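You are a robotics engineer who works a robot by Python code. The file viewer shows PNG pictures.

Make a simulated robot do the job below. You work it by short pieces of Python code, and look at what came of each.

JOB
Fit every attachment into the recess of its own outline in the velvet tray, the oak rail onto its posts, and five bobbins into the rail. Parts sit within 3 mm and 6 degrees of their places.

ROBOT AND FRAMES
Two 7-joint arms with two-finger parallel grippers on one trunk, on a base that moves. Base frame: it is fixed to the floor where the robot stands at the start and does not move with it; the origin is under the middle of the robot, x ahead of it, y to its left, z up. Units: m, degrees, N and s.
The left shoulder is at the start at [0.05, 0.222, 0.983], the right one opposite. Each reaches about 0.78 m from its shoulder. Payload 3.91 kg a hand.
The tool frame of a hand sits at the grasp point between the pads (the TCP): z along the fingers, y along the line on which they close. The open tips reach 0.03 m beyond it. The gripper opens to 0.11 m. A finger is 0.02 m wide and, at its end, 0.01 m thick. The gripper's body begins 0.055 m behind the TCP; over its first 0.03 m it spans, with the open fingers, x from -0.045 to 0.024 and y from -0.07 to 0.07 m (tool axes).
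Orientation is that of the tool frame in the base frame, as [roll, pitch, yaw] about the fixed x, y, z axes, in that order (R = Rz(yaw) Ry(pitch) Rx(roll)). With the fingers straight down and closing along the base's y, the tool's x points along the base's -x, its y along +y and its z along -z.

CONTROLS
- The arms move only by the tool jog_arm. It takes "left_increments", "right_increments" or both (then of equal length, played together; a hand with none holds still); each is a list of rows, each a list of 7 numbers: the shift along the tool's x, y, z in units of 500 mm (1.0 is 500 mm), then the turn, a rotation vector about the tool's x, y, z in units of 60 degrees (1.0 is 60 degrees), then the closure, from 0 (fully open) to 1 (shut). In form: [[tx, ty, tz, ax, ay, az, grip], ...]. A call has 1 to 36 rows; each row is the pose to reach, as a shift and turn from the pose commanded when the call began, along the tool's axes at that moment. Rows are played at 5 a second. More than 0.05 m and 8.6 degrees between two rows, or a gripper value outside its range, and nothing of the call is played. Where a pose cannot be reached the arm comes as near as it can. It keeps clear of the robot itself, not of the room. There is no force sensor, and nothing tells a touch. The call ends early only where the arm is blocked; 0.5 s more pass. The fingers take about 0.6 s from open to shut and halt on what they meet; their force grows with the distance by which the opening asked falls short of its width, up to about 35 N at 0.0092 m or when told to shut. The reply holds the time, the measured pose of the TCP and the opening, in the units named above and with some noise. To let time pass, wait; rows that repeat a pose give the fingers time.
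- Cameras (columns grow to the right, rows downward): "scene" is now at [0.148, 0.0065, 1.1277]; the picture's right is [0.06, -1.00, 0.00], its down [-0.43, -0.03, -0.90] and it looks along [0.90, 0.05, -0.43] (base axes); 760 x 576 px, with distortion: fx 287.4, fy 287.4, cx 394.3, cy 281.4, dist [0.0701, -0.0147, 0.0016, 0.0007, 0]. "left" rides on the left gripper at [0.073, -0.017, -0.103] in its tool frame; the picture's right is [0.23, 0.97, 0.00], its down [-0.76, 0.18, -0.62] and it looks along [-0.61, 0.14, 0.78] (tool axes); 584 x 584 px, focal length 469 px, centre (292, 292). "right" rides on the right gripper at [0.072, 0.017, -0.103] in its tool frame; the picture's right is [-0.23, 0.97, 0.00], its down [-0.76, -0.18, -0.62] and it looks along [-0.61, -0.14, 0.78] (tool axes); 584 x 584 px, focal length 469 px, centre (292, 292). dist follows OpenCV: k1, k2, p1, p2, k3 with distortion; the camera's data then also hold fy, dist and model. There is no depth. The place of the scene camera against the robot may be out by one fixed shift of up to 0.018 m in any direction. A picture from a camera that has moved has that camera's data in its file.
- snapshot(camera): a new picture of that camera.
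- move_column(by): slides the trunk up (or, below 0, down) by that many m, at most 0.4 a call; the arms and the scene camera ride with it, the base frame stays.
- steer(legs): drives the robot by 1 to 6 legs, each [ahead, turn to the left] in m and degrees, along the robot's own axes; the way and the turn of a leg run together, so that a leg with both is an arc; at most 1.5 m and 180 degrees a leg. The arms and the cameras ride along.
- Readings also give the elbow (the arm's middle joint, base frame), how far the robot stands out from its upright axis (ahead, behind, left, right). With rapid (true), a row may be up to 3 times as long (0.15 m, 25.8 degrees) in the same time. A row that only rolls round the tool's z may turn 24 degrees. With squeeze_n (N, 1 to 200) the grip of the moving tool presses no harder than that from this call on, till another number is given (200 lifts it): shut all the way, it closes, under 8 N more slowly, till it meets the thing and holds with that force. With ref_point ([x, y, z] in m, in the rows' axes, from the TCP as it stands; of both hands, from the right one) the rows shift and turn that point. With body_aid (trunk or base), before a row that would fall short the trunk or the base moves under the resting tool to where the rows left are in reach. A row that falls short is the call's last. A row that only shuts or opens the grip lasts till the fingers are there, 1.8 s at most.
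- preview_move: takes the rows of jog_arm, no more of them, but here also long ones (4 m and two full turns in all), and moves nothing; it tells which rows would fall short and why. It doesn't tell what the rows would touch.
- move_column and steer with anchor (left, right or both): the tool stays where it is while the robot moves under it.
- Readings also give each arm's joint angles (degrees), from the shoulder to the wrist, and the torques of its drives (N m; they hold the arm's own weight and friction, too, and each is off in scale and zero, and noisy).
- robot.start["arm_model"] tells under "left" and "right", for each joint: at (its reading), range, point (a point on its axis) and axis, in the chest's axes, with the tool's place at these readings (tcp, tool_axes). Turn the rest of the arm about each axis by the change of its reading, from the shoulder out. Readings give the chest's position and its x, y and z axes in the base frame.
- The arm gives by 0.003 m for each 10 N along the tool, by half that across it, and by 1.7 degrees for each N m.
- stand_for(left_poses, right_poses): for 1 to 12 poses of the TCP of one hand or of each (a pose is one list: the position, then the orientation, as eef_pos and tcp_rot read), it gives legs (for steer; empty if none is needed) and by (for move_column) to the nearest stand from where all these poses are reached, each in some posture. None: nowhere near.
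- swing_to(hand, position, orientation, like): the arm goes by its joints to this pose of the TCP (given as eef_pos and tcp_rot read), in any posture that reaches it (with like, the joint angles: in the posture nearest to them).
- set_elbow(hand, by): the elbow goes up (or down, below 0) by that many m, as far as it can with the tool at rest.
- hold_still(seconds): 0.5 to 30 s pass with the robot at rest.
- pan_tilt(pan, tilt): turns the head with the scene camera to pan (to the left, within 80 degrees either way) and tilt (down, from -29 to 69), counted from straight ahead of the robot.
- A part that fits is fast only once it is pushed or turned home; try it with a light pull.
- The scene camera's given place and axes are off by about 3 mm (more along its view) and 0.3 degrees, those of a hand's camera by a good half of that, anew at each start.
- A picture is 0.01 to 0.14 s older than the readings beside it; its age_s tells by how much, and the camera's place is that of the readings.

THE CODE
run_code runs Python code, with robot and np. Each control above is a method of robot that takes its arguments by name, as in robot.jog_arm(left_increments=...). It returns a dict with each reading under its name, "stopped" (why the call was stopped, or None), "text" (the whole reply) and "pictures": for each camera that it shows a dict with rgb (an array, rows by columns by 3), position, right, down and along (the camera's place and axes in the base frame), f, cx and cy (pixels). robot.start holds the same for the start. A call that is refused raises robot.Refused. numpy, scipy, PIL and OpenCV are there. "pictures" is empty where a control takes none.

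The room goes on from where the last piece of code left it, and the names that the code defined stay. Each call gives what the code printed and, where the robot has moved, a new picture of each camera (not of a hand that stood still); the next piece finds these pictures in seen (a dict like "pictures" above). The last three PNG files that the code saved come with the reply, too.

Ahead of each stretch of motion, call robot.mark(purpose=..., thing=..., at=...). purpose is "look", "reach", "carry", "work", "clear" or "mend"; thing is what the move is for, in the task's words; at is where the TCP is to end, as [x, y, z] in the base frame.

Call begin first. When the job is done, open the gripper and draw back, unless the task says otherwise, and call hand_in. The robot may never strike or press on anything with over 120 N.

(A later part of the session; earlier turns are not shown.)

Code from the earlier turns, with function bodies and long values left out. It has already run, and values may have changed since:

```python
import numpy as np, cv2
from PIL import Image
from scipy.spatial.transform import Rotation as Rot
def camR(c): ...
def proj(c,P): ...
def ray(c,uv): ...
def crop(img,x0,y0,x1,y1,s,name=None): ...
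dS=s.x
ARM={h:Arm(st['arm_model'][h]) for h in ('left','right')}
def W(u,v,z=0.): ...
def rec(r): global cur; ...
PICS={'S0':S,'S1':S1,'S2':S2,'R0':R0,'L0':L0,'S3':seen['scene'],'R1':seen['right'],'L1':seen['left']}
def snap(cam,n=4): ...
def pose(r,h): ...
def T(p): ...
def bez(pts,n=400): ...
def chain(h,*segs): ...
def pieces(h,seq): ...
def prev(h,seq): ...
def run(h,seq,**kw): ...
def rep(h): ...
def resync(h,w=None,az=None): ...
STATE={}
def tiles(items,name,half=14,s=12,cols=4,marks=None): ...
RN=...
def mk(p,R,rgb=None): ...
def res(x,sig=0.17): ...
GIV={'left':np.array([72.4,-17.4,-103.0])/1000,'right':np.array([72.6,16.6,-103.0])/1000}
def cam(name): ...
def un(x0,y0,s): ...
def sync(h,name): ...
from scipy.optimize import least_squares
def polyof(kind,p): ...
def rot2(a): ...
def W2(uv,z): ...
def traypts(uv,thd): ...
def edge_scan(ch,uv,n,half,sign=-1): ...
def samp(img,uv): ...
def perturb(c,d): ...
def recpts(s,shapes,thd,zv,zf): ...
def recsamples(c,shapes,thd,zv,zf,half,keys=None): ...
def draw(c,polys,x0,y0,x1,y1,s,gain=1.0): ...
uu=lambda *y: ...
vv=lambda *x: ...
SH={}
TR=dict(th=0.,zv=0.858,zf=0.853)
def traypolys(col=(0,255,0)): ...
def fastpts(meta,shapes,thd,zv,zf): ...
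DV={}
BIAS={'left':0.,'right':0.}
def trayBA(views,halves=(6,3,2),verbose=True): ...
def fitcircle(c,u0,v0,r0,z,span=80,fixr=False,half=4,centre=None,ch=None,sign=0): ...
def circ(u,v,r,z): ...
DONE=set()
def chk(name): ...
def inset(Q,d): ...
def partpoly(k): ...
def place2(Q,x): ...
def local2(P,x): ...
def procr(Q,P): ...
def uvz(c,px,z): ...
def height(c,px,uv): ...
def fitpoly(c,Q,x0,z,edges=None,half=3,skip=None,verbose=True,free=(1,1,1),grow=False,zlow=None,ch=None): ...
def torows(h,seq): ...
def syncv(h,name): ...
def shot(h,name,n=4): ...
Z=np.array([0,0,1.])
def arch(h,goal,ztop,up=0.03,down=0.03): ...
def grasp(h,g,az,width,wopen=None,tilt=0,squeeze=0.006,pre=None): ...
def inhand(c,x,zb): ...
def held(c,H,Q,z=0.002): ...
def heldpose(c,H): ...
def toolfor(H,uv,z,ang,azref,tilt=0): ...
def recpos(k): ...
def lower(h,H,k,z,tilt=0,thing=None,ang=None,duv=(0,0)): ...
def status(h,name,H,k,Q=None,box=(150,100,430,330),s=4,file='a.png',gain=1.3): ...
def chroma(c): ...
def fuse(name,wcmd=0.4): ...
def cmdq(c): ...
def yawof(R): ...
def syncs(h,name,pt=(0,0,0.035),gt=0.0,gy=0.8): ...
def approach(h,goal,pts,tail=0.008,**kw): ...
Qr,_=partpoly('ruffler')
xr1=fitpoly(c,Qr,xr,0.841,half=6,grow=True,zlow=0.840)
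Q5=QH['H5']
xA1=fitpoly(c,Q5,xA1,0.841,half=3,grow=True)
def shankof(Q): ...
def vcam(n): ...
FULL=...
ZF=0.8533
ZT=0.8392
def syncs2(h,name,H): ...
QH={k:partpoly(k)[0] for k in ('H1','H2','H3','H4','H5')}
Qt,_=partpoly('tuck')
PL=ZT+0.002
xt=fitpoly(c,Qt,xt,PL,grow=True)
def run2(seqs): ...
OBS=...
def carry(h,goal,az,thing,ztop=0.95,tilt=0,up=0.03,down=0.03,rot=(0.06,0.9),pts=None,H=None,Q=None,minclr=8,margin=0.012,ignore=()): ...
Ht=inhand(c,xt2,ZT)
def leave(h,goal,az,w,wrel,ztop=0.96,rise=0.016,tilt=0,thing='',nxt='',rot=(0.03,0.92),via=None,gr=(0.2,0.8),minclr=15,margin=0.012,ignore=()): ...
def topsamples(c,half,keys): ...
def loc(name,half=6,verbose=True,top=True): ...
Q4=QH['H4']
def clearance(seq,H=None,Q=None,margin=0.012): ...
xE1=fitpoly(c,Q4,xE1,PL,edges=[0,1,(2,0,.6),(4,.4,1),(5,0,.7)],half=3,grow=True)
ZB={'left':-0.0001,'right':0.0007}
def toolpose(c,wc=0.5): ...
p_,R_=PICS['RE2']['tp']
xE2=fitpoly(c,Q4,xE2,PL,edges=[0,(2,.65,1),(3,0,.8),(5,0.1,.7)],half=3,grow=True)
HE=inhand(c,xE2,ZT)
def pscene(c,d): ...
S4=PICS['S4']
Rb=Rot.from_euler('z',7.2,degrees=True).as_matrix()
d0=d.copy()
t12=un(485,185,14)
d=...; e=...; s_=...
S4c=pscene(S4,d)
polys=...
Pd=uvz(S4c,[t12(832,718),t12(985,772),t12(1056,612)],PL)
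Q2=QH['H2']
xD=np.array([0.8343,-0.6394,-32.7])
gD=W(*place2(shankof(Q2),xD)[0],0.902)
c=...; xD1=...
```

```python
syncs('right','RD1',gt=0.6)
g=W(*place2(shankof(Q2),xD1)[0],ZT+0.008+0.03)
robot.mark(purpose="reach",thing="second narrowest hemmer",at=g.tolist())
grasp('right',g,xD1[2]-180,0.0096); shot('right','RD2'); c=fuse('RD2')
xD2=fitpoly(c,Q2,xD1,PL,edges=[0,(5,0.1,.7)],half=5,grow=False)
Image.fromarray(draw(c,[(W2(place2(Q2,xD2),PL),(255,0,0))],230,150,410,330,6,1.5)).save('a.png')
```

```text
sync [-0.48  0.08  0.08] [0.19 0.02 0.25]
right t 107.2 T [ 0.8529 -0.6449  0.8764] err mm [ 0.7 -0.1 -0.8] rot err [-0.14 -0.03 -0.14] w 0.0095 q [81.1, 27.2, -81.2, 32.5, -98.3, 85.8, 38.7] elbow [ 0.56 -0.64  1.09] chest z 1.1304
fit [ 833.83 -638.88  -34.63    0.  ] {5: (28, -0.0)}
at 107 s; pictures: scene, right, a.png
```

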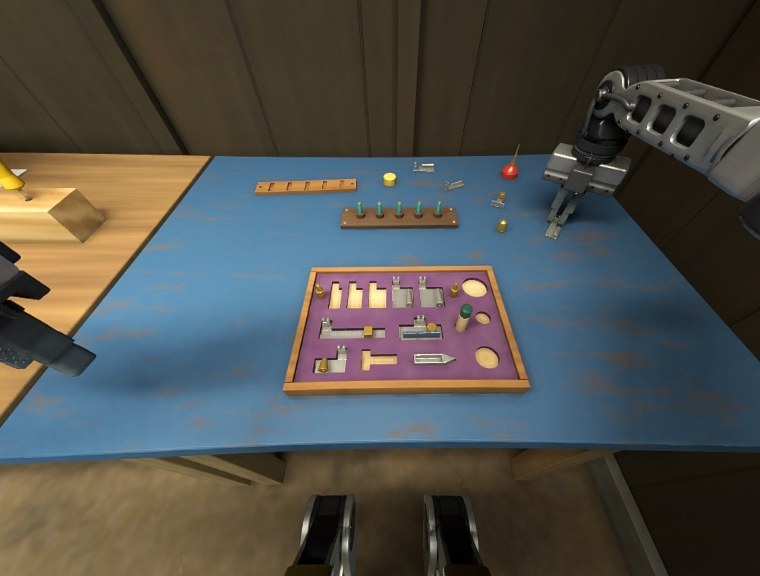

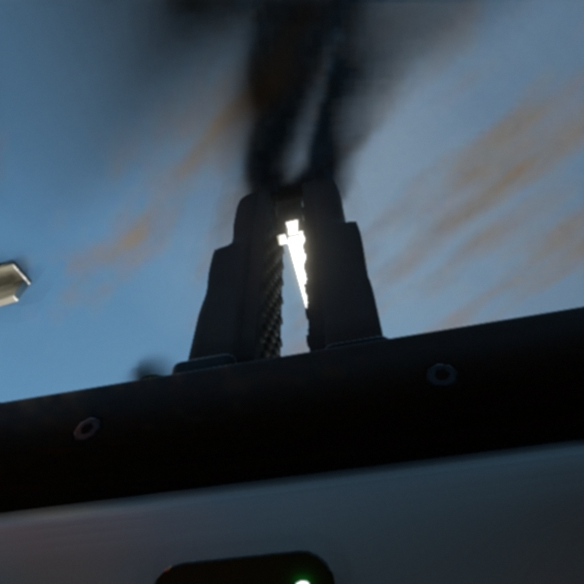

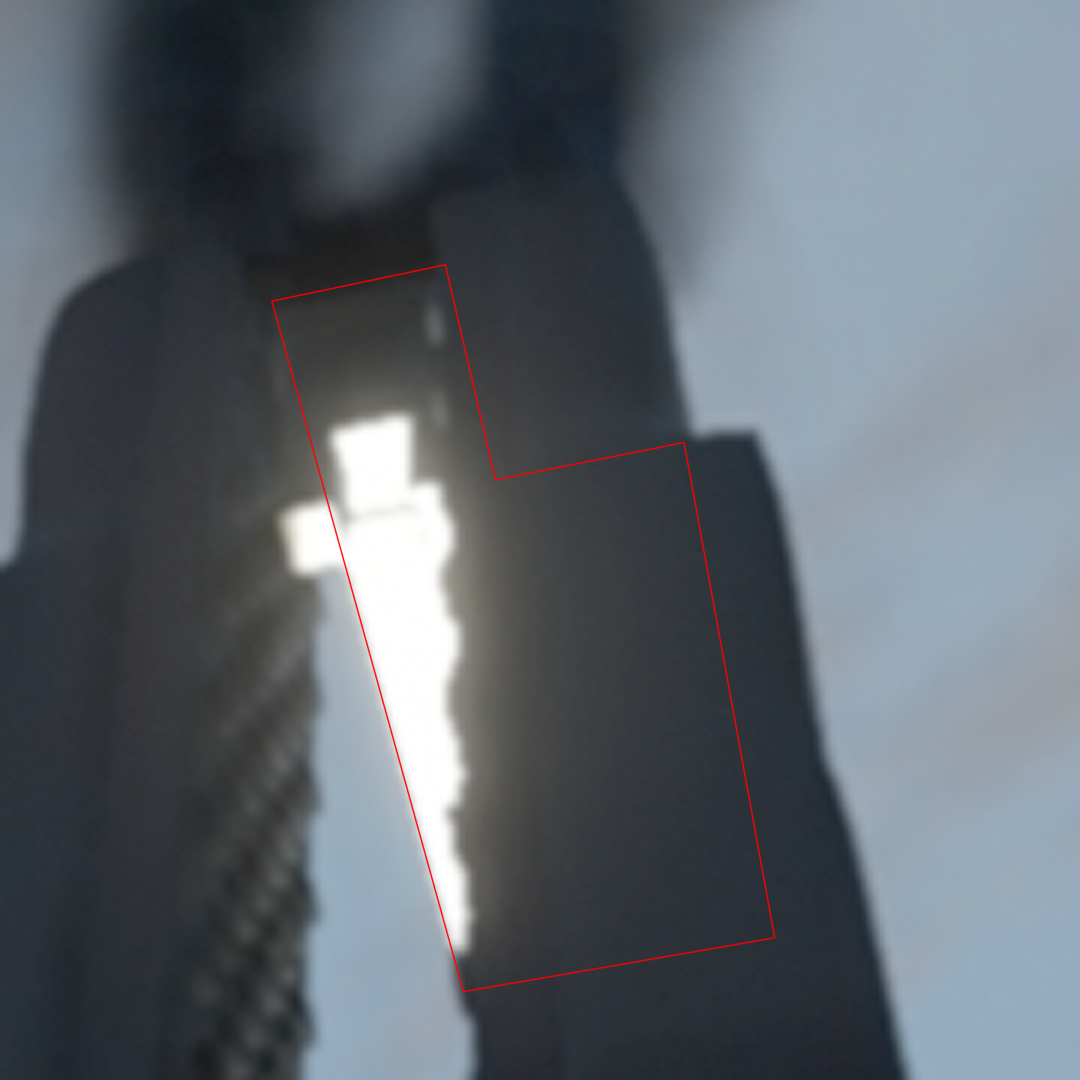

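```python
ta=un(220,100,5); tb=un(230,150,6)
pa=local2(uvz(cam('RD1'),[ta(296,474),ta(307,523),ta(336,414),ta(394,407)],0.8585),xD1); pb=local2(uvz(c,[tb(278,509),tb(295,577),tb(331,426),tb(413,413)],0.8585),xD2)
pa[2:]=local2(uvz(cam('RD1'),[ta(336,414),ta(394,407)],0.851),xD1); pb[2:]=local2(uvz(c,[tb(331,426),tb(413,413)],0.851),xD2)
print(pa*1000,pb*1000,shankof(Q2)*1000)
dx=(pb-pa)[:,0].mean(); print(dx)
xD2[:2]+=rot2(xD2[2])@[dx,0]
HD=inhand(c,xD2,ZT); print(HD[0]*1000)
tp,az=toolfor(HD,recpos('H2'),TR['zv']+0.006,TR['th'],-180); print(T(tp),az)
if carry('right',tp,az,'second narrowest hemmer',ztop=0.965,up=0.04,down=0.05,rot=(0.05,0.85),H=HD,Q=Q2,minclr=15):
    shot('right','RD3'); c=status('right','RD3',HD,'H2',Q2,box=(170,110,450,340),s=5)
```

```text
[[19.32353484 10.49205124]
 [15.46592453 10.53889329]
 [19.68820564  7.65584411]
 [19.40759382  3.47646984]] [[18.84030214 10.4187228 ]
 [14.64390589 10.55859374]
 [18.77563593  7.71631756]
 [18.56417952  3.30218423]] [18.46746159  5.57926237]
-0.0007653088330339735
[-19.5481846    5.1501498   38.04140075]
[ 0.68256852 -0.24874075  0.90354509] -179.76730243958707
rows 19 clearance {'thimble0': 53, 'postR': 129, 'postL': 70}
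right t 111.2 T [ 0.682  -0.2475  0.903 ] err mm [-0.6  1.2 -0.5] rot err [ 0.   -0.2  -0.23] w 0.0095 q [82.1, 2.8, -87.0, 79.5, -98.4, 91.1, 75.7] elbow [ 0.59 -0.52  1.09] chest z 1.1303
loc RD3 41 105 med [np.float64(0.37), np.float64(0.4)] d [ 1.   -0.33  0.15] [-0.03 -0.06 -0.14] bias [-0.15  0.19] sd [0.18 0.13 0.28 0.12 0.13 0.08]
H2 off mm [0.23 0.29] z above floor 11.93 ang -0.31 tilt 0.23 cmd err [ 0.1   0.18 -0.19]
at 111 s; pictures: scene, right, a.png
```

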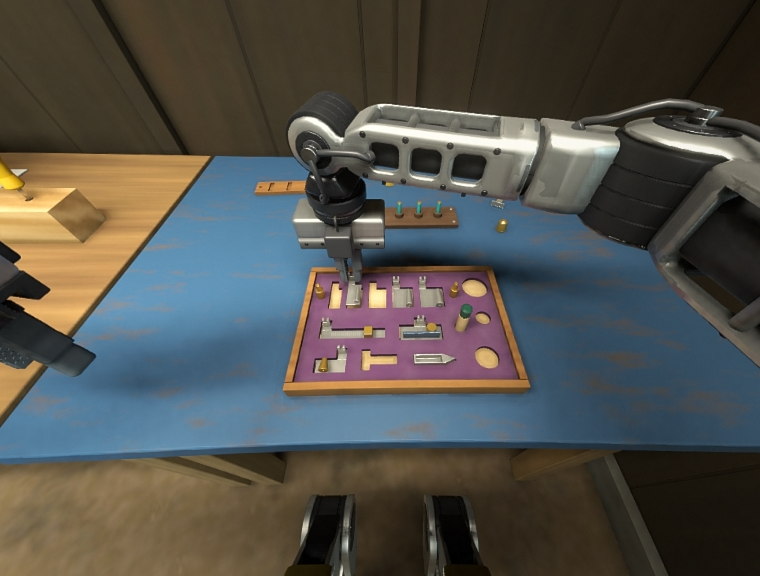

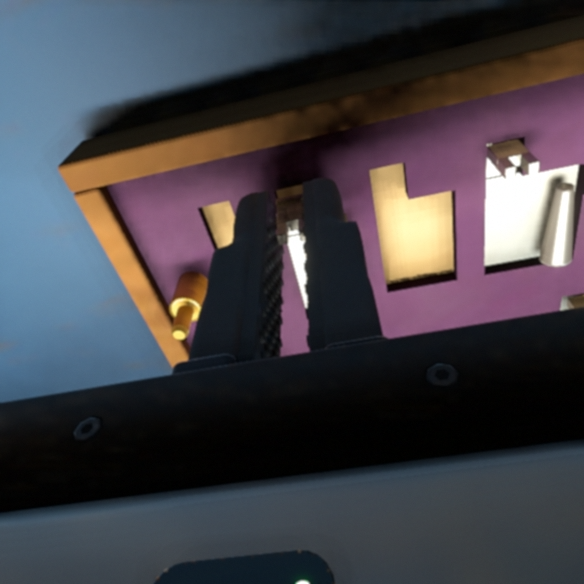

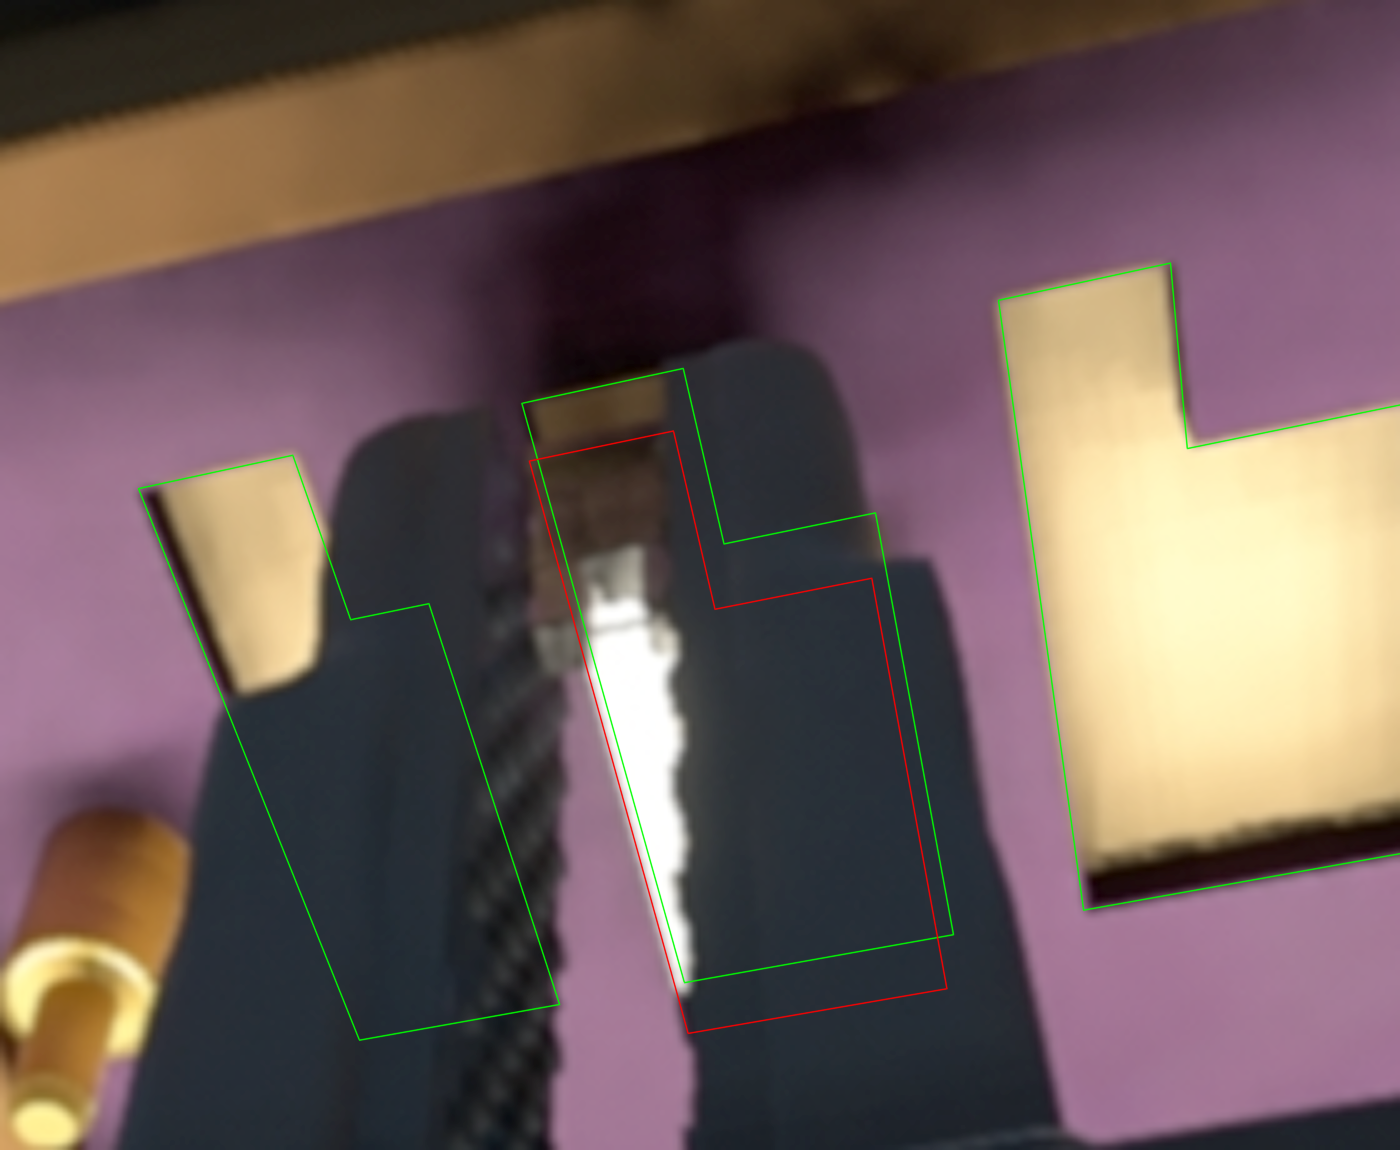

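```python
HD=(HD[0]+HD[1]@[0.00025,0,0],HD[1])
syncs('right','RD3',pt=HD[0],gy=0.6)
lower('right',HD,'H2',ZF-0.0008,thing='second narrowest hemmer'); shot('right','RD4'); c=status('right','RD4',HD,'H2',Q2,box=(170,110,450,340),s=4)
```

```text
sync [ 0.23  0.29 -0.27] [ 0.   -0.24 -0.31]
right t 112.3 T [ 0.6821 -0.2468  0.8971] err mm [-0.2  1.9  6.6] rot err [ 0.1  -0.5   0.27] w 0.0095 q [81.5, 2.7, -87.5, 79.1, -99.0, 90.3, 75.0] elbow [ 0.59 -0.52  1.09] chest z 1.1302
loc RD4 33 104 med [np.float64(0.16), np.float64(0.22)] d [ 0.69 -1.23  0.09] [-0.04 -0.04 -0.06] bias [-0.18  0.14] sd [0.16 0.12 0.21 0.12 0.13 0.08]
H2 off mm [0.98 0.27] z above floor 6.11 ang 0.23 tilt 0.48 cmd err [0.62 0.31 7.08]
at 112 s; pictures: scene, right, a.png
```

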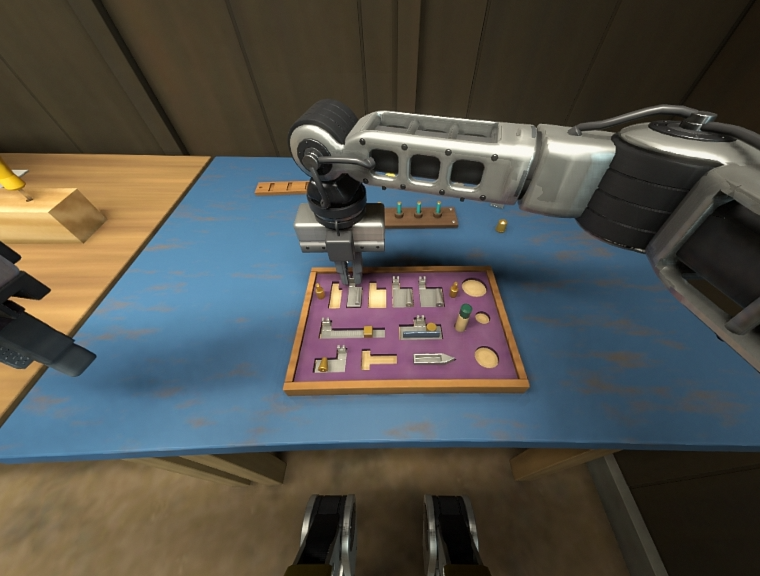

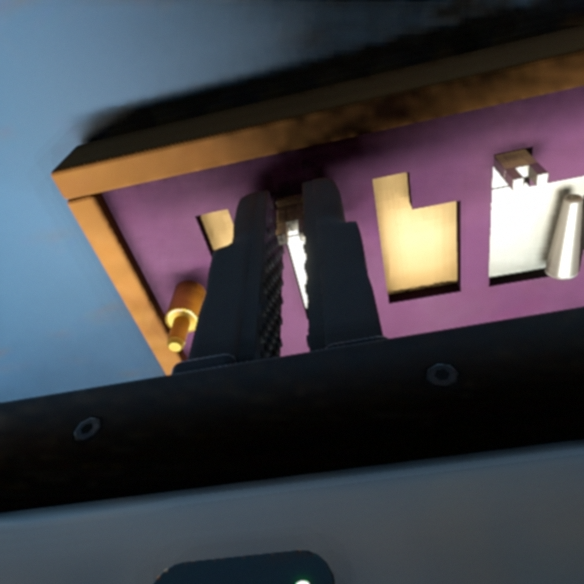

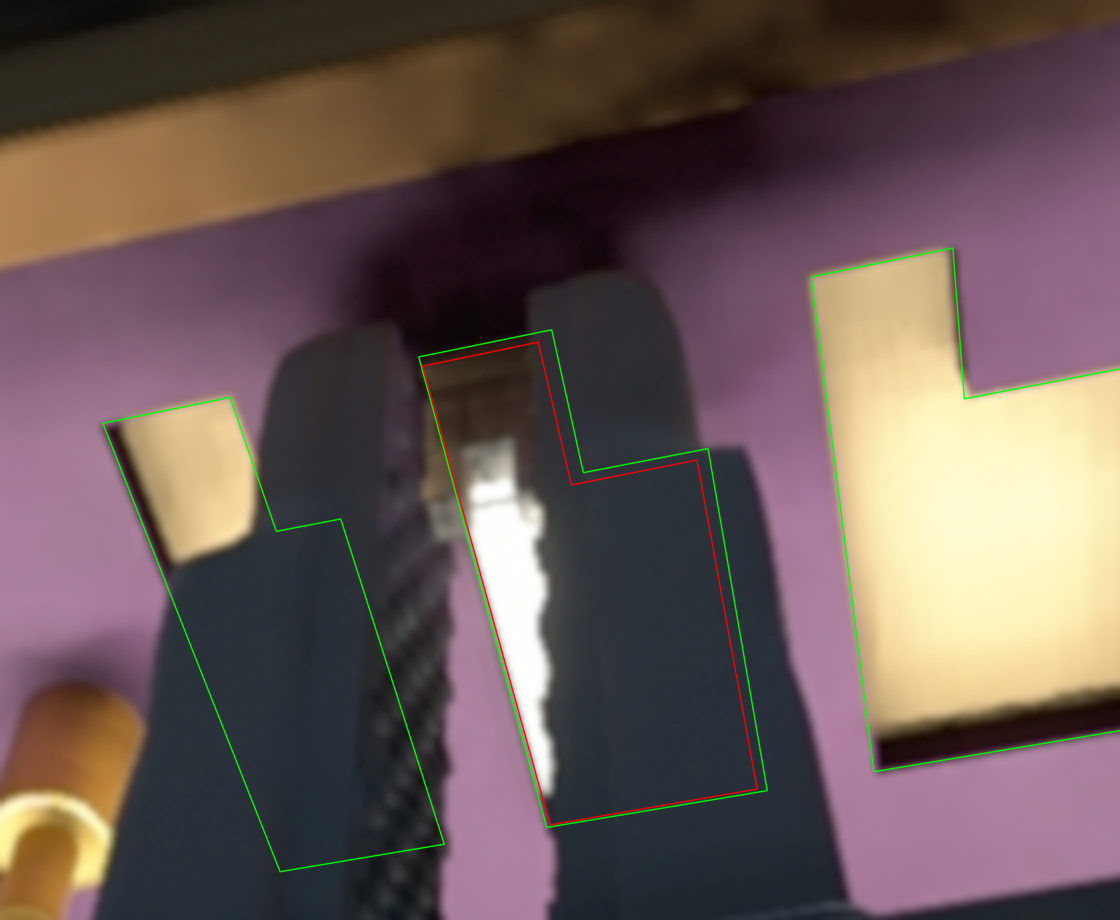

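```python
p=STATE['right']['p'].copy(); tp=p+Z*0.0083+W(-0.0008,-0.0002)
robot.mark(purpose="mend",thing="second narrowest hemmer",at=tp.tolist())
run('right',chain('right',[dict(p=p+Z*0.005),dict(p=p+Z*0.0083+W(-0.0004,-0.0001)),dict(p=tp)])); shot('right','RD5'); c=status('right','RD5',HD,'H2',Q2,box=(200,160,420,330),s=6,gain=1.8)
Image.fromarray(np.hstack([np.clip(255*(crop(PICS[k]['rgb'],265,175,325,265,7)/255.)**0.5,0,255).astype(np.uint8) for k in('RE3','RD3','RD4','RD5')])).save('b.png')
```

```text
right t 113.1 T [ 0.6813 -0.2491  0.8988] err mm [-0.3 -0.2 -0. ] rot err [ 0.   -0.2   0.27] w 0.0095 q [81.7, 3.0, -87.3, 79.9, -98.8, 90.6, 75.4] elbow [ 0.59 -0.53  1.09] chest z 1.13
loc RD5 39 111 med [np.float64(0.22), np.float64(0.29)] d [0.82 0.   0.27] [ 0.02 -0.07 -0.12] bias [-0.09  0.19] sd [0.16 0.12 0.19 0.12 0.13 0.08]
H2 off mm [-0.63 -0.5 ] z above floor 7.68 ang 0.2 tilt 0.26 cmd err [-0.02 -0.27  0.27]
at 113 s; pictures: scene, a.png, b.png
```

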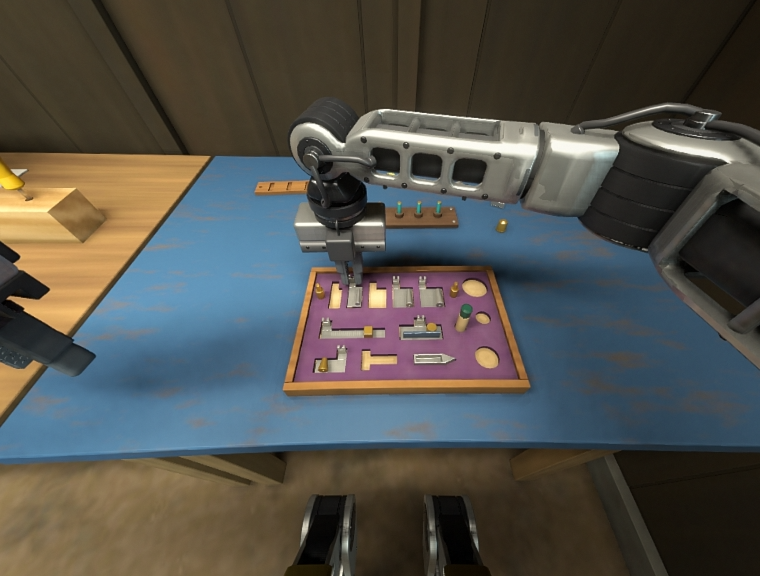

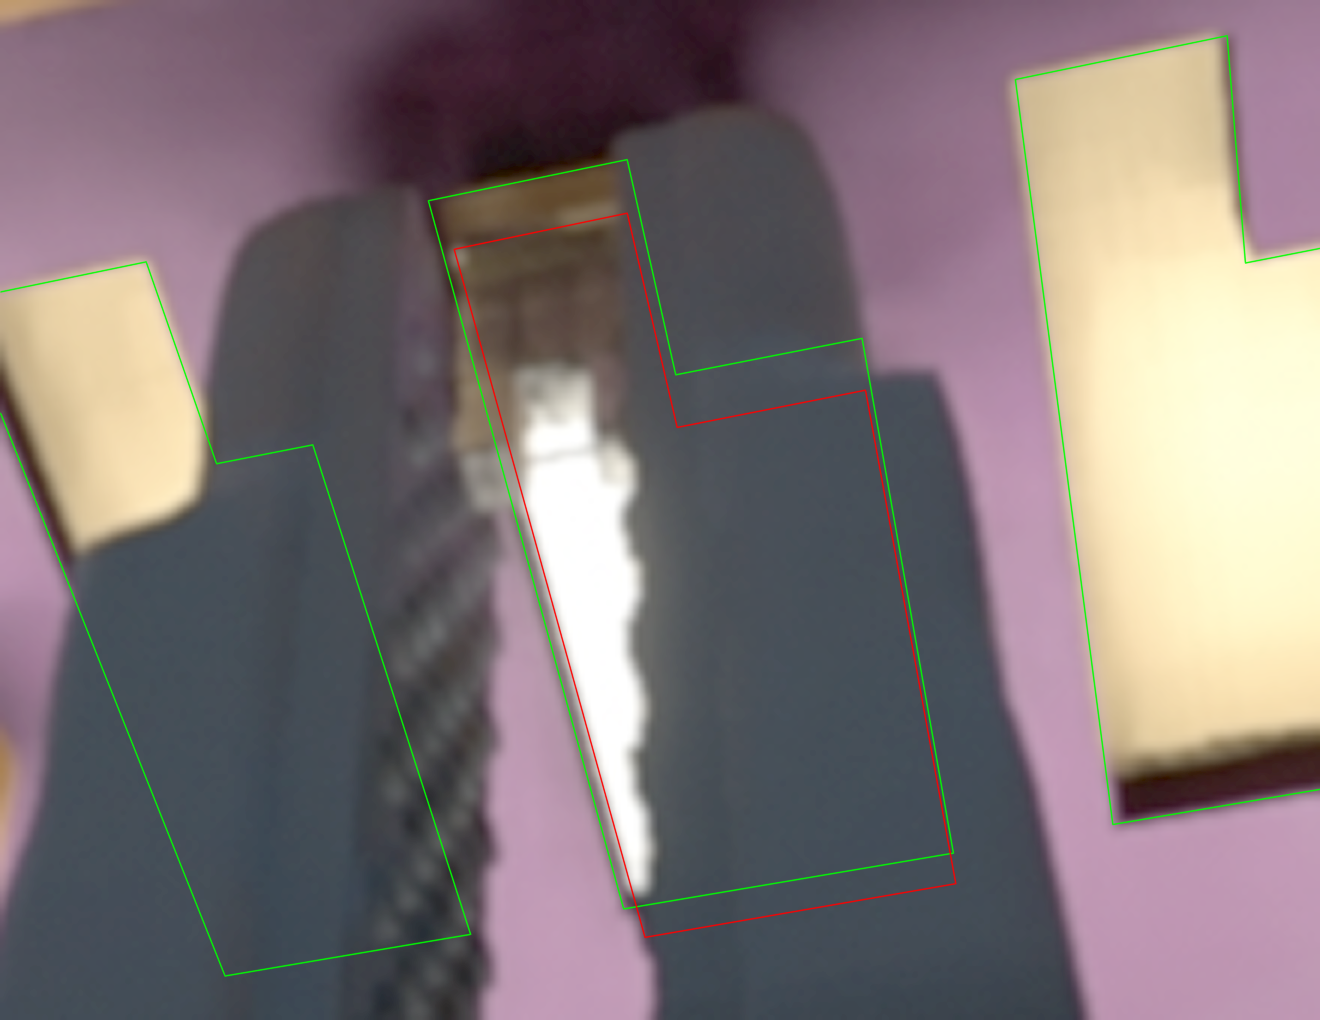

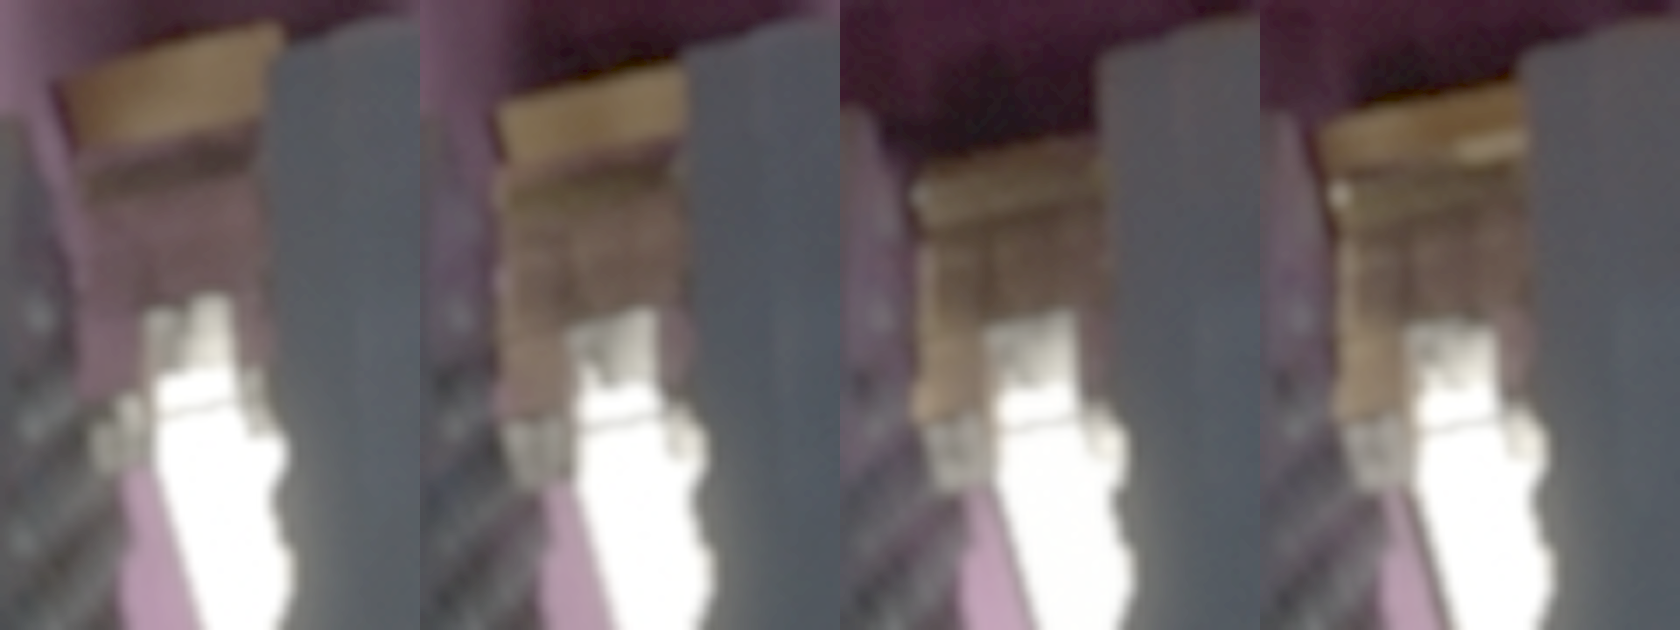

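```python
def backheld(c,H,px,z=0.002):
    p,R=c['tp']; Rp=R@H[1]; o=p+R@H[0]; out=[]
    for v in ray(c,px):
        a=Rp.T@(c['position']-o); b=Rp.T@v; t=(z-a[2])/b[2]; out.append(a+t*b)
    return np.array(out)[:,:2]*1000
tc=un(265,175,7)
print('RE3',backheld(vcam('RE3'),HE,[tc(162,417),tc(240,403)]),Q4[2]*1000)
print('RD3',backheld(vcam('RD3'),HD,[tc(580-420,430),tc(660-420,416)]),Q2[2]*1000)
print('RD5',backheld(vcam('RD5'),HD,[tc(1418-1260,433),tc(1500-1260,418)]))
print('edge RE3',backheld(vcam('RE3'),HE,[tc(158,470),tc(200,628)]),Q4[0]*1000)
print('edge RD3',backheld(vcam('RD3'),HD,[tc(578-420,490),tc(615-420,628)]),Q2[0]*1000)
for n_ in ('RD3','RD4','RD5'):
    cc=vcam(n_); s_,X,N=recsamples(cc,SH,TR['th'],TR['zv'],TR['zf'],2,keys=['H1','H2','H3']); P=fastpts(dict(s=s_),SH,TR['th'],TR['zv'],TR['zf']); e=((proj(cc,P)-X)*N).sum(1)
    ks=sorted(set((a,b,l) for a,b,_,l in s_)); print(n_,{k:round(float(np.median([x for x,q in zip(e,s_) if (q[0],q[1],q[3])==k])),2) for k in ks})
    s_,X,N=topsamples(cc,2,list(SH)); P=fastpts(dict(s=s_),SH,TR['th'],TR['zv'],TR['zf']); e=((proj(cc,P)-X)*N).sum(1)
    ks=sorted(set((a,b) for a,b,_,l in s_)); print('   top',{k:round(float(np.median([x for x,q in zip(e,s_) if (q[0],q[1])==k])),2) for k in ks})
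```

```text
RE3 [[ 7.8055411  13.0831487 ]
 [ 7.67429499  9.09451572]] [7.73833914 3.95204506]
RD3 [[7.64632942 9.61700353]
 [7.54338861 5.5358459 ]] [7.7759412  0.67312423]
RD5 [[7.49799045 9.75481731]
 [7.42980862 5.5606855 ]]
edge RE3 [[ 4.81605459 14.03562296]
 [-5.20009123 14.25554659]] [21.71487762 13.93796182]
edge RD3 [[ 4.20845704 10.52790126]
 [-4.54985202 10.59449288]] [21.76746159 10.48540052]
RD3 {('H1', 0, 0): -0.15, ('H1', 1, 0): -0.77, ('H1', 5, 1): -1.62, ('H2', 0, 0): -0.2, ('H2', 5, 1): -1.28, ('H3', 0, 0): -0.25, ('H3', 1, 1): -1.83, ('H3', 2, 0): -0.24, ('H3', 3, 1): -1.81, ('H3', 4, 1): -0.78, ('H3', 5, 0): -0.08}
   top {('H1', 0): -0.26, ('H1', 1): -0.79, ('H1', 3): -0.02, ('H1', 5): 0.63, ('H2', 3): -0.98, ('H3', 0): -0.44, ('H3', 1): -0.21, ('H3', 2): -0.26, ('H3', 3): 0.27, ('H3', 4): -0.24, ('H3', 5): -0.26, ('H4', 0): 0.21, ('H4', 1): -0.56, ('H4', 2): -0.76, ('H4', 3): -0.74, ('H4', 4): -0.0, ('H4', 5): -0.41, ('ruffler', 1): 0.45, ('ruffler', 2): 0.72, ('tuck', 1): -1.19}
RD4 {('H1', 0, 0): -0.24, ('H1', 1, 0): -0.5, ('H1', 5, 1): -1.77, ('H3', 0, 0): -0.29, ('H3', 2, 0): -0.22, ('H3', 4, 1): -0.0, ('H3', 5, 0): -0.24}
   top {('H1', 0): -0.27, ('H1', 1): -0.7, ('H1', 3): -1.08, ('H1', 5): 0.16, ('H2', 5): -0.26, ('H3', 0): -0.47, ('H3', 1): -0.23, ('H3', 2): -0.23, ('H3', 3): 0.05, ('H3', 4): -0.24, ('H3', 5): -0.28, ('H4', 0): 0.27, ('H4', 1): -1.2, ('H4', 2): -0.57, ('H4', 4): 0.01, ('H4', 5): -0.01, ('ruffler', 2): 0.81}
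RD5 {('H1', 0, 0): -0.36, ('H1', 1, 0): -0.39, ('H1', 5, 1): -1.82, ('H2', 0, 0): 0.14, ('H2', 5, 1): -1.54, ('H3', 0, 0): -0.52, ('H3', 1, 1): -1.89, ('H3', 2, 0): -0.27, ('H3', 3, 1): -1.91, ('H3', 5, 0): -0.31}
   top {('H1', 0): -0.3, ('H1', 1): -0.5, ('H1', 5): 0.02, ('H2', 3): -1.19, ('H2', 5): 0.0, ('H3', 0): -0.72, ('H3', 1): -0.1, ('H3', 2): -0.28, ('H3', 3): 0.29, ('H3', 4): -0.45, ('H3', 5): -0.45, ('H4', 0): 0.36, ('H4', 1): -0.68, ('H4', 2): -1.09, ('H4', 3): -1.19, ('H4', 4): -0.17, ('H4', 5): -0.26, ('ruffler', 1): 0.92, ('ruffler', 2): 0.4}
at 113 s; pictures: none, as the robot has not moved
```

```python
def loc(name,half=6,verbose=True,top=True):
    c0=cam(name); d=np.r_[DV.get(name,np.zeros(6)),0.,0.,0.]; b=BIAS[PICS[name]['hand']]; FULL.setdefault(name,set(DONE))
    for hf in (half,half,3.5,3):
        cc=perturb(c0,d)
        s_,X,N=recsamples(cc,SH,TR['th'],TR['zv'],TR['zf'],hf,keys=[k for k in SH if k not in FULL[name]]); n1=len(s_)
        if top:
            s2,X2,N2=topsamples(cc,hf,list(SH)); s_=s_+s2; X=np.vstack([X,X2]); N=np.vstack([N,N2])
        if len(s_)<8: print('too few edges',len(s_)); return vcam(name)
        P=fastpts(dict(s=s_),SH,TR['th'],TR['zv'],TR['zf']); t=np.arange(len(s_))>=n1; lev=np.array([x[3] for x in s_])>0
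        wt=np.where(lev,0.15,np.where(t,np.array([0.3 if x[0] in FULL[name] else 0.5 for x in s_]),0.6))
        e=lambda d:((proj(perturb(c0,d),P)-X)*N).sum(1)+np.where(t,d[7],np.where(lev,b+d[8],0.6*b+d[6]))
        sc=0.35 if hf<=3.5 else 1.5
        s=least_squares(lambda d:np.r_[wt*np.sign(e(d))*np.sqrt(np.log1p((e(d)/sc)**2)),d/np.array([.8,.8,.7,.15,.15,.12,.2,.3,1])],d); d=s.x
    DV[name]=d[:6]
    if verbose: print('loc',name,n1,len(s_)-n1,'med',[float(np.median(np.abs(e(d)[m])).round(2)) for m in(~t&~lev,lev,t) if m.any()],'d',T(d[:3]).round(2),T(d[3:6]).round(2),'bias',d[6:].round(2),'sd',np.sqrt(np.diag(np.linalg.inv(s.jac.T@s.jac))).round(2)[:6])
    return vcam(name)
HD=(HD[0]+HD[1]@[-0.00025,0,0],HD[1])
for n_ in ('RD3','RD4','RD5'): c=status('right',n_,HD,'H2',Q2)
for n_ in ('RE3','RE4'): c=status('right',n_,HE,'H4',Q4)
for n_ in ('Rt3','Rt4'): c=status('right',n_,Ht,'tuck',Qt)
c=status('right','RD5',HD,'H2',Q2,box=(200,160,420,330),s=3,gain=1.8)
```

```text
loc RD3 52 116 med [0.22, 1.14, 0.35] d [ 1.1  -0.32  0.44] [-0.   -0.09 -0.11] bias [-0.07  0.17  0.38] sd [0.17 0.13 0.25 0.12 0.13 0.08]
H2 off mm [0.36 0.31] z above floor 12.21 ang -0.28 tilt 0.26 cmd err [1.25 0.4  4.81]
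loc RD4 48 106 med [0.09, 1.41, 0.24] d [ 0.72 -1.25  0.2 ] [-0.01 -0.06 -0.06] bias [-0.04  0.18  0.3 ] sd [0.15 0.12 0.22 0.12 0.13 0.07]
H2 off mm [0.78 0.27] z above floor 6.2 ang 0.23 tilt 0.52 cmd err [ 1.45  0.49 -1.11]
loc RD5 52 111 med [0.1, 1.2, 0.32] d [ 0.85 -0.02  0.43] [ 0.02 -0.1  -0.11] bias [-0.04  0.16  0.34] sd [0.15 0.12 0.19 0.12 0.14 0.08]
H2 off mm [-0.83 -0.52] z above floor 7.82 ang 0.2 tilt 0.29 cmd err [ 0.01 -0.29  0.42]
loc RE3 76 223 med [0.09, 0.58, 0.24] d [ 0.49 -0.86  0.43] [-0.17  0.06 -0.11] bias [-0.03  0.16  0.42] sd [0.12 0.1  0.12 0.07 0.11 0.06]
H4 off mm [-0.72 -0.45] z above floor 12.49 ang -0.07 tilt 0.19 cmd err [ -0.11 -71.18   5.56]
loc RE4 75 190 med [0.04, 0.44, 0.16] d [ 1.7  -0.32 -0.13] [-0.15  0.05 -0.12] bias [-0.05  0.14  0.55] sd [0.11 0.08 0.11 0.07 0.11 0.06]
H4 off mm [0.06 0.01] z above floor 0.03 ang -0.0 tilt 0.18 cmd err [  0.64 -70.7   -6.89]
loc Rt3 171 199 med [0.19, 0.28, 0.27] d [ 0.44 -0.92 -0.28] [-0.05  0.02 -0.08] bias [-0.07  0.24  0.24] sd [0.07 0.08 0.11 0.1  0.08 0.04]
tuck off mm [ 0.74 -0.01] z above floor 12.9 ang 0.04 tilt 0.03 cmd err [-91.88 -29.67   3.57]
loc Rt4 137 176 med [0.19, 0.36, 0.36] d [0.97 0.36 0.22] [-0.    0.05 -0.16] bias [-0.28 -0.03  0.35] sd [0.05 0.06 0.09 0.1  0.07 0.04]
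tuck off mm [-0.22 -0.92] z above floor 1.15 ang 0.03 tilt 0.04 cmd err [-92.84 -30.57  -8.16]
loc RD5 52 111 med [0.1, 1.2, 0.32] d [ 0.85 -0.02  0.43] [ 0.02 -0.1  -0.11] bias [-0.04  0.16  0.34] sd [0.15 0.12 0.19 0.12 0.14 0.08]
H2 off mm [-0.83 -0.52] z above floor 7.82 ang 0.2 tilt 0.29 cmd err [ 0.01 -0.29  0.42]
at 113 s; pictures: a.png
```

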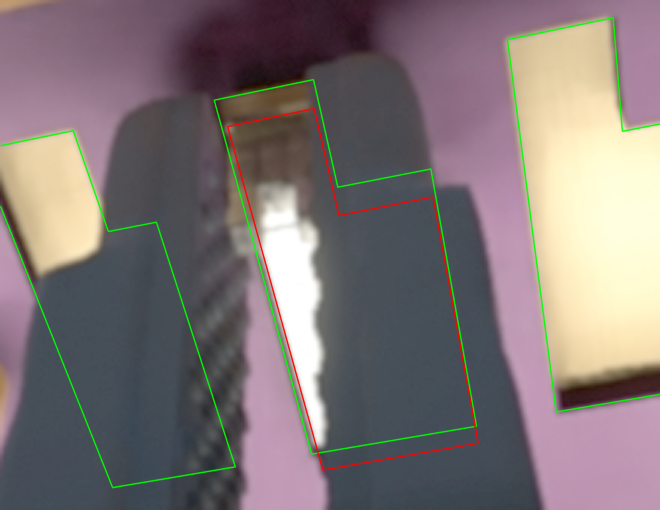

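```python
syncs('right','RD5',pt=HD[0],gy=0.0)
s=STATE['right']; tp=s['p']+W(0.0005,0.0004,-0.0082); p0=s['p'].copy()
robot.mark(purpose="carry",thing="second narrowest hemmer",at=tp.tolist())
run('right',chain('right',[dict(p=np.r_[tp[:2],p0[2]-0.0006]),dict(p=np.r_[tp[:2],p0[2]-0.003]),dict(p=np.r_[tp[:2],p0[2]-0.006]),dict(p=tp)]))
shot('right','RD6'); c=status('right','RD6',HD,'H2',Q2,box=(170,110,450,340),s=4)
```

```text
sync [ 0.22 -0.32  0.32] [ 0.05 -0.29  0.2 ]
right t 114.1 T [ 0.6823 -0.2472  0.8961] err mm [0.1 1.7 5.1] rot err [ 0.1  -0.4   0.27] w 0.0095 q [81.5, 2.7, -87.5, 79.2, -99.0, 90.3, 75.0] elbow [ 0.59 -0.52  1.08] chest z 1.1308
loc RD6 49 105 med [0.18, 1.32, 0.27] d [ 0.84 -0.27  0.64] [-0.01 -0.07 -0.07] bias [-0.08  0.1   0.39] sd [0.16 0.12 0.22 0.12 0.13 0.08]
H2 off mm [0.62 0.3 ] z above floor 5.96 ang 0.26 tilt 0.41 cmd err [0.65 0.46 6.49]
at 114 s; pictures: scene, a.png
```

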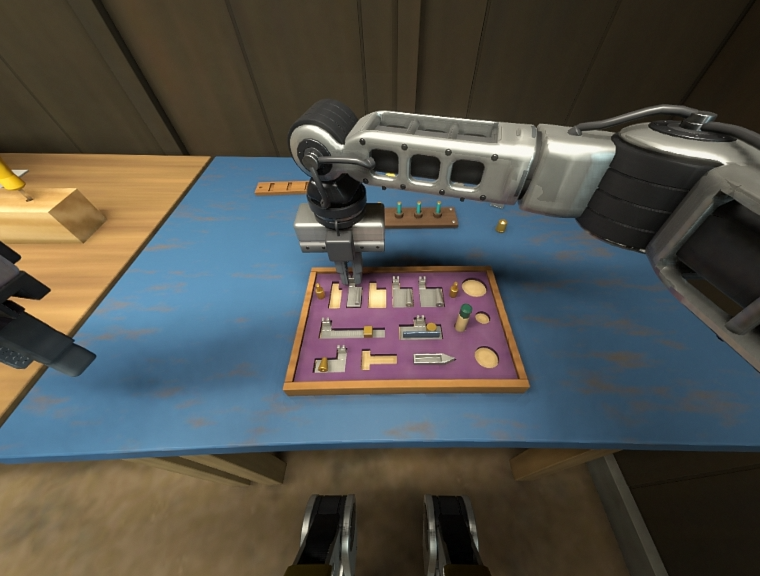

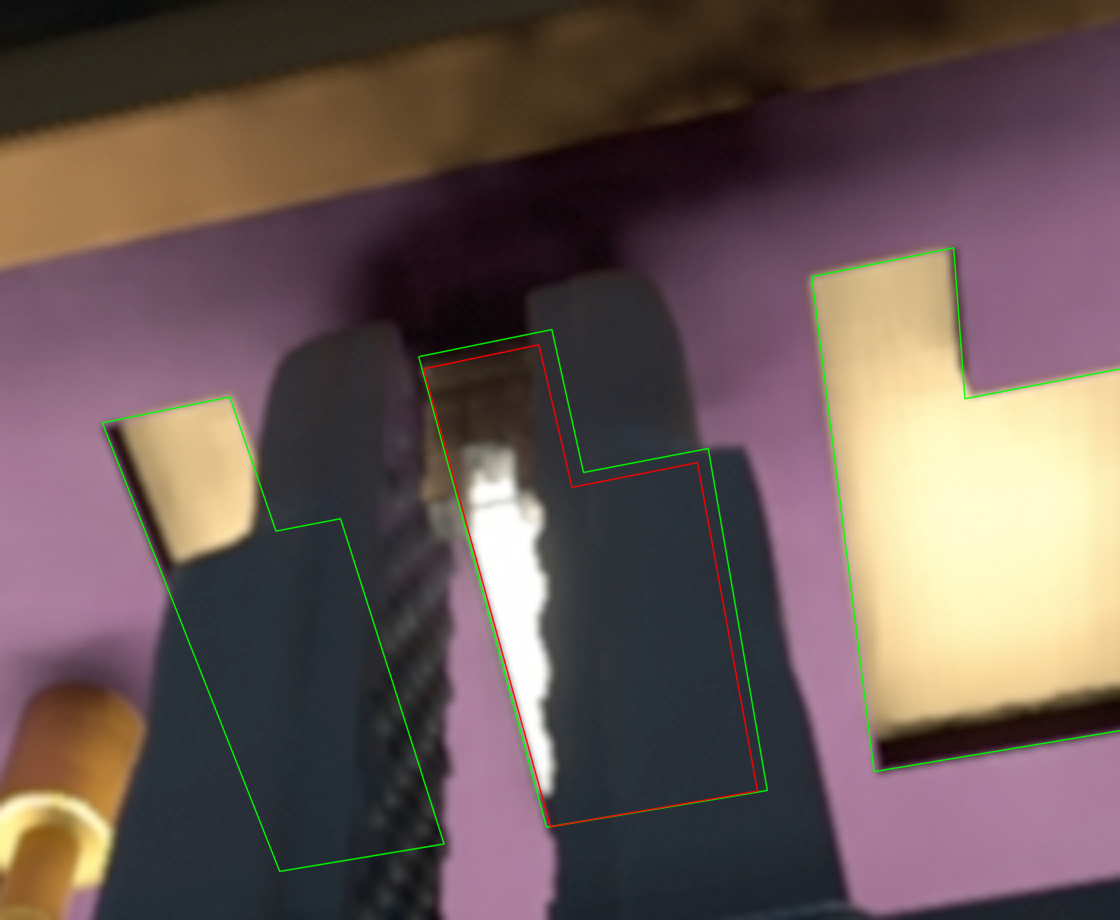

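```python
def wrench(r1,r0,h):
    q=np.radians(r1[h+'_joint angles']); p,R,pts,axs=ARM[h].fk(q,True); Rc=np.array(r1['chest axes']).T
    J=np.r_[np.cross(axs,p-pts).T,axs.T]; dt=np.array(r1[h+'_joint torques'])-np.array(r0[h+'_joint torques'])
    wt=1/np.array([.5,.4,.3,.3,.1,.1,.05]); w=np.linalg.lstsq(-J.T*wt[:,None],dt*wt,rcond=None)[0]
    return dt.round(2),T(Rc@w[:3]).round(1),T(Rc@w[3:]).round(3)
print(wrench(PICS['RD4']['read'],PICS['RD3']['read'],'right')); print(wrench(PICS['RD6']['read'],PICS['RD5']['read'],'right')); print(wrench(PICS['RD6']['read'],PICS['RD3']['read'],'right'))
print(wrench(PICS['RE4']['read'],PICS['RE3']['read'],'right'))
print(cur['text'])
Sx=snap('scene',8)
Image.fromarray(np.hstack([crop(Sx['rgb'],315,255,395,320,10),crop(PICS['S4']['rgb'],315,255,395,320,10)])).save('a.png')
Image.fromarray(np.hstack([np.clip(255*(crop(PICS[k]['rgb'],265,185,325,325,7)/255.)**0.6,0,255).astype(np.uint8) for k in('RD3','RD5','RD6')])).save('b.png')
```

```text
(array([-7.35, -0.05, -5.98, -0.5 , -0.13, -0.46,  0.  ]), array([ 0.7, -1.8, 20.8]), array([-0.066,  0.405, -0.   ]))
(array([-6.69, -0.25, -5.09, -0.77, -0.15, -0.48, -0.1 ]), array([-1.6, -3.3, 18.6]), array([ 0.205, -0.014, -0.099]))
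(array([-6.06,  0.11, -4.91, -0.17, -0.06, -0.4 , -0.01]), array([ 1.8, -0.1, 17. ]), array([-0.338,  0.535, -0.012]))
(array([-0.59,  0.76, -0.48,  0.15,  0.05,  0.08, -0.02]), array([1.8, 2.8, 1.2]), array([-0.466,  0.269, -0.021]))
time: 114.1
left_eef_pos: [0.4995, 0.0551, 1.001]
left_tcp_rot: [-179.9, -0.3, 178.1]
left_width: 0.0396
left_joint angles: [115.3, 87.2, -98.7, 143.7, -75.7, 98.8, -131.6]
left_joint torques: [4.15, -1.75, 4.23, -1.13, 0.02, 0.0, 0.07]
left_elbow: [0.3041, 0.2618, 1.1426]
right_eef_pos: [0.7101, -0.1498, 0.8961]
right_tcp_rot: [-179.9, -0.4, 8.5]
right_width: 0.0095
right_joint angles: [81.5, 2.7, -87.5, 79.2, -99.0, 90.3, 75.0]
right_joint torques: [11.94, -0.29, 3.66, 0.42, -0.17, -0.5, 0.02]
right_elbow: [0.6596, -0.4358, 1.0847]
right joints allow a turn about the tool's z of: [100.0, -240.0]
trunk travel left (down, up): [-0.374, 0.108]
robot x, y, heading: [0.2907, -0.2605, 7.2]
stands out: [0.533, 0.293, 0.58, 0.293]
chest position: [0.2873, -0.263, 1.1308]
chest axes: [[0.992, 0.1261, 0.001], [-0.1261, 0.992, 0.0003], [-0.0009, -0.0004, 1.0]]
head pan, tilt: [0.0, 50.1]
at 114 s; pictures: a.png, b.png
```

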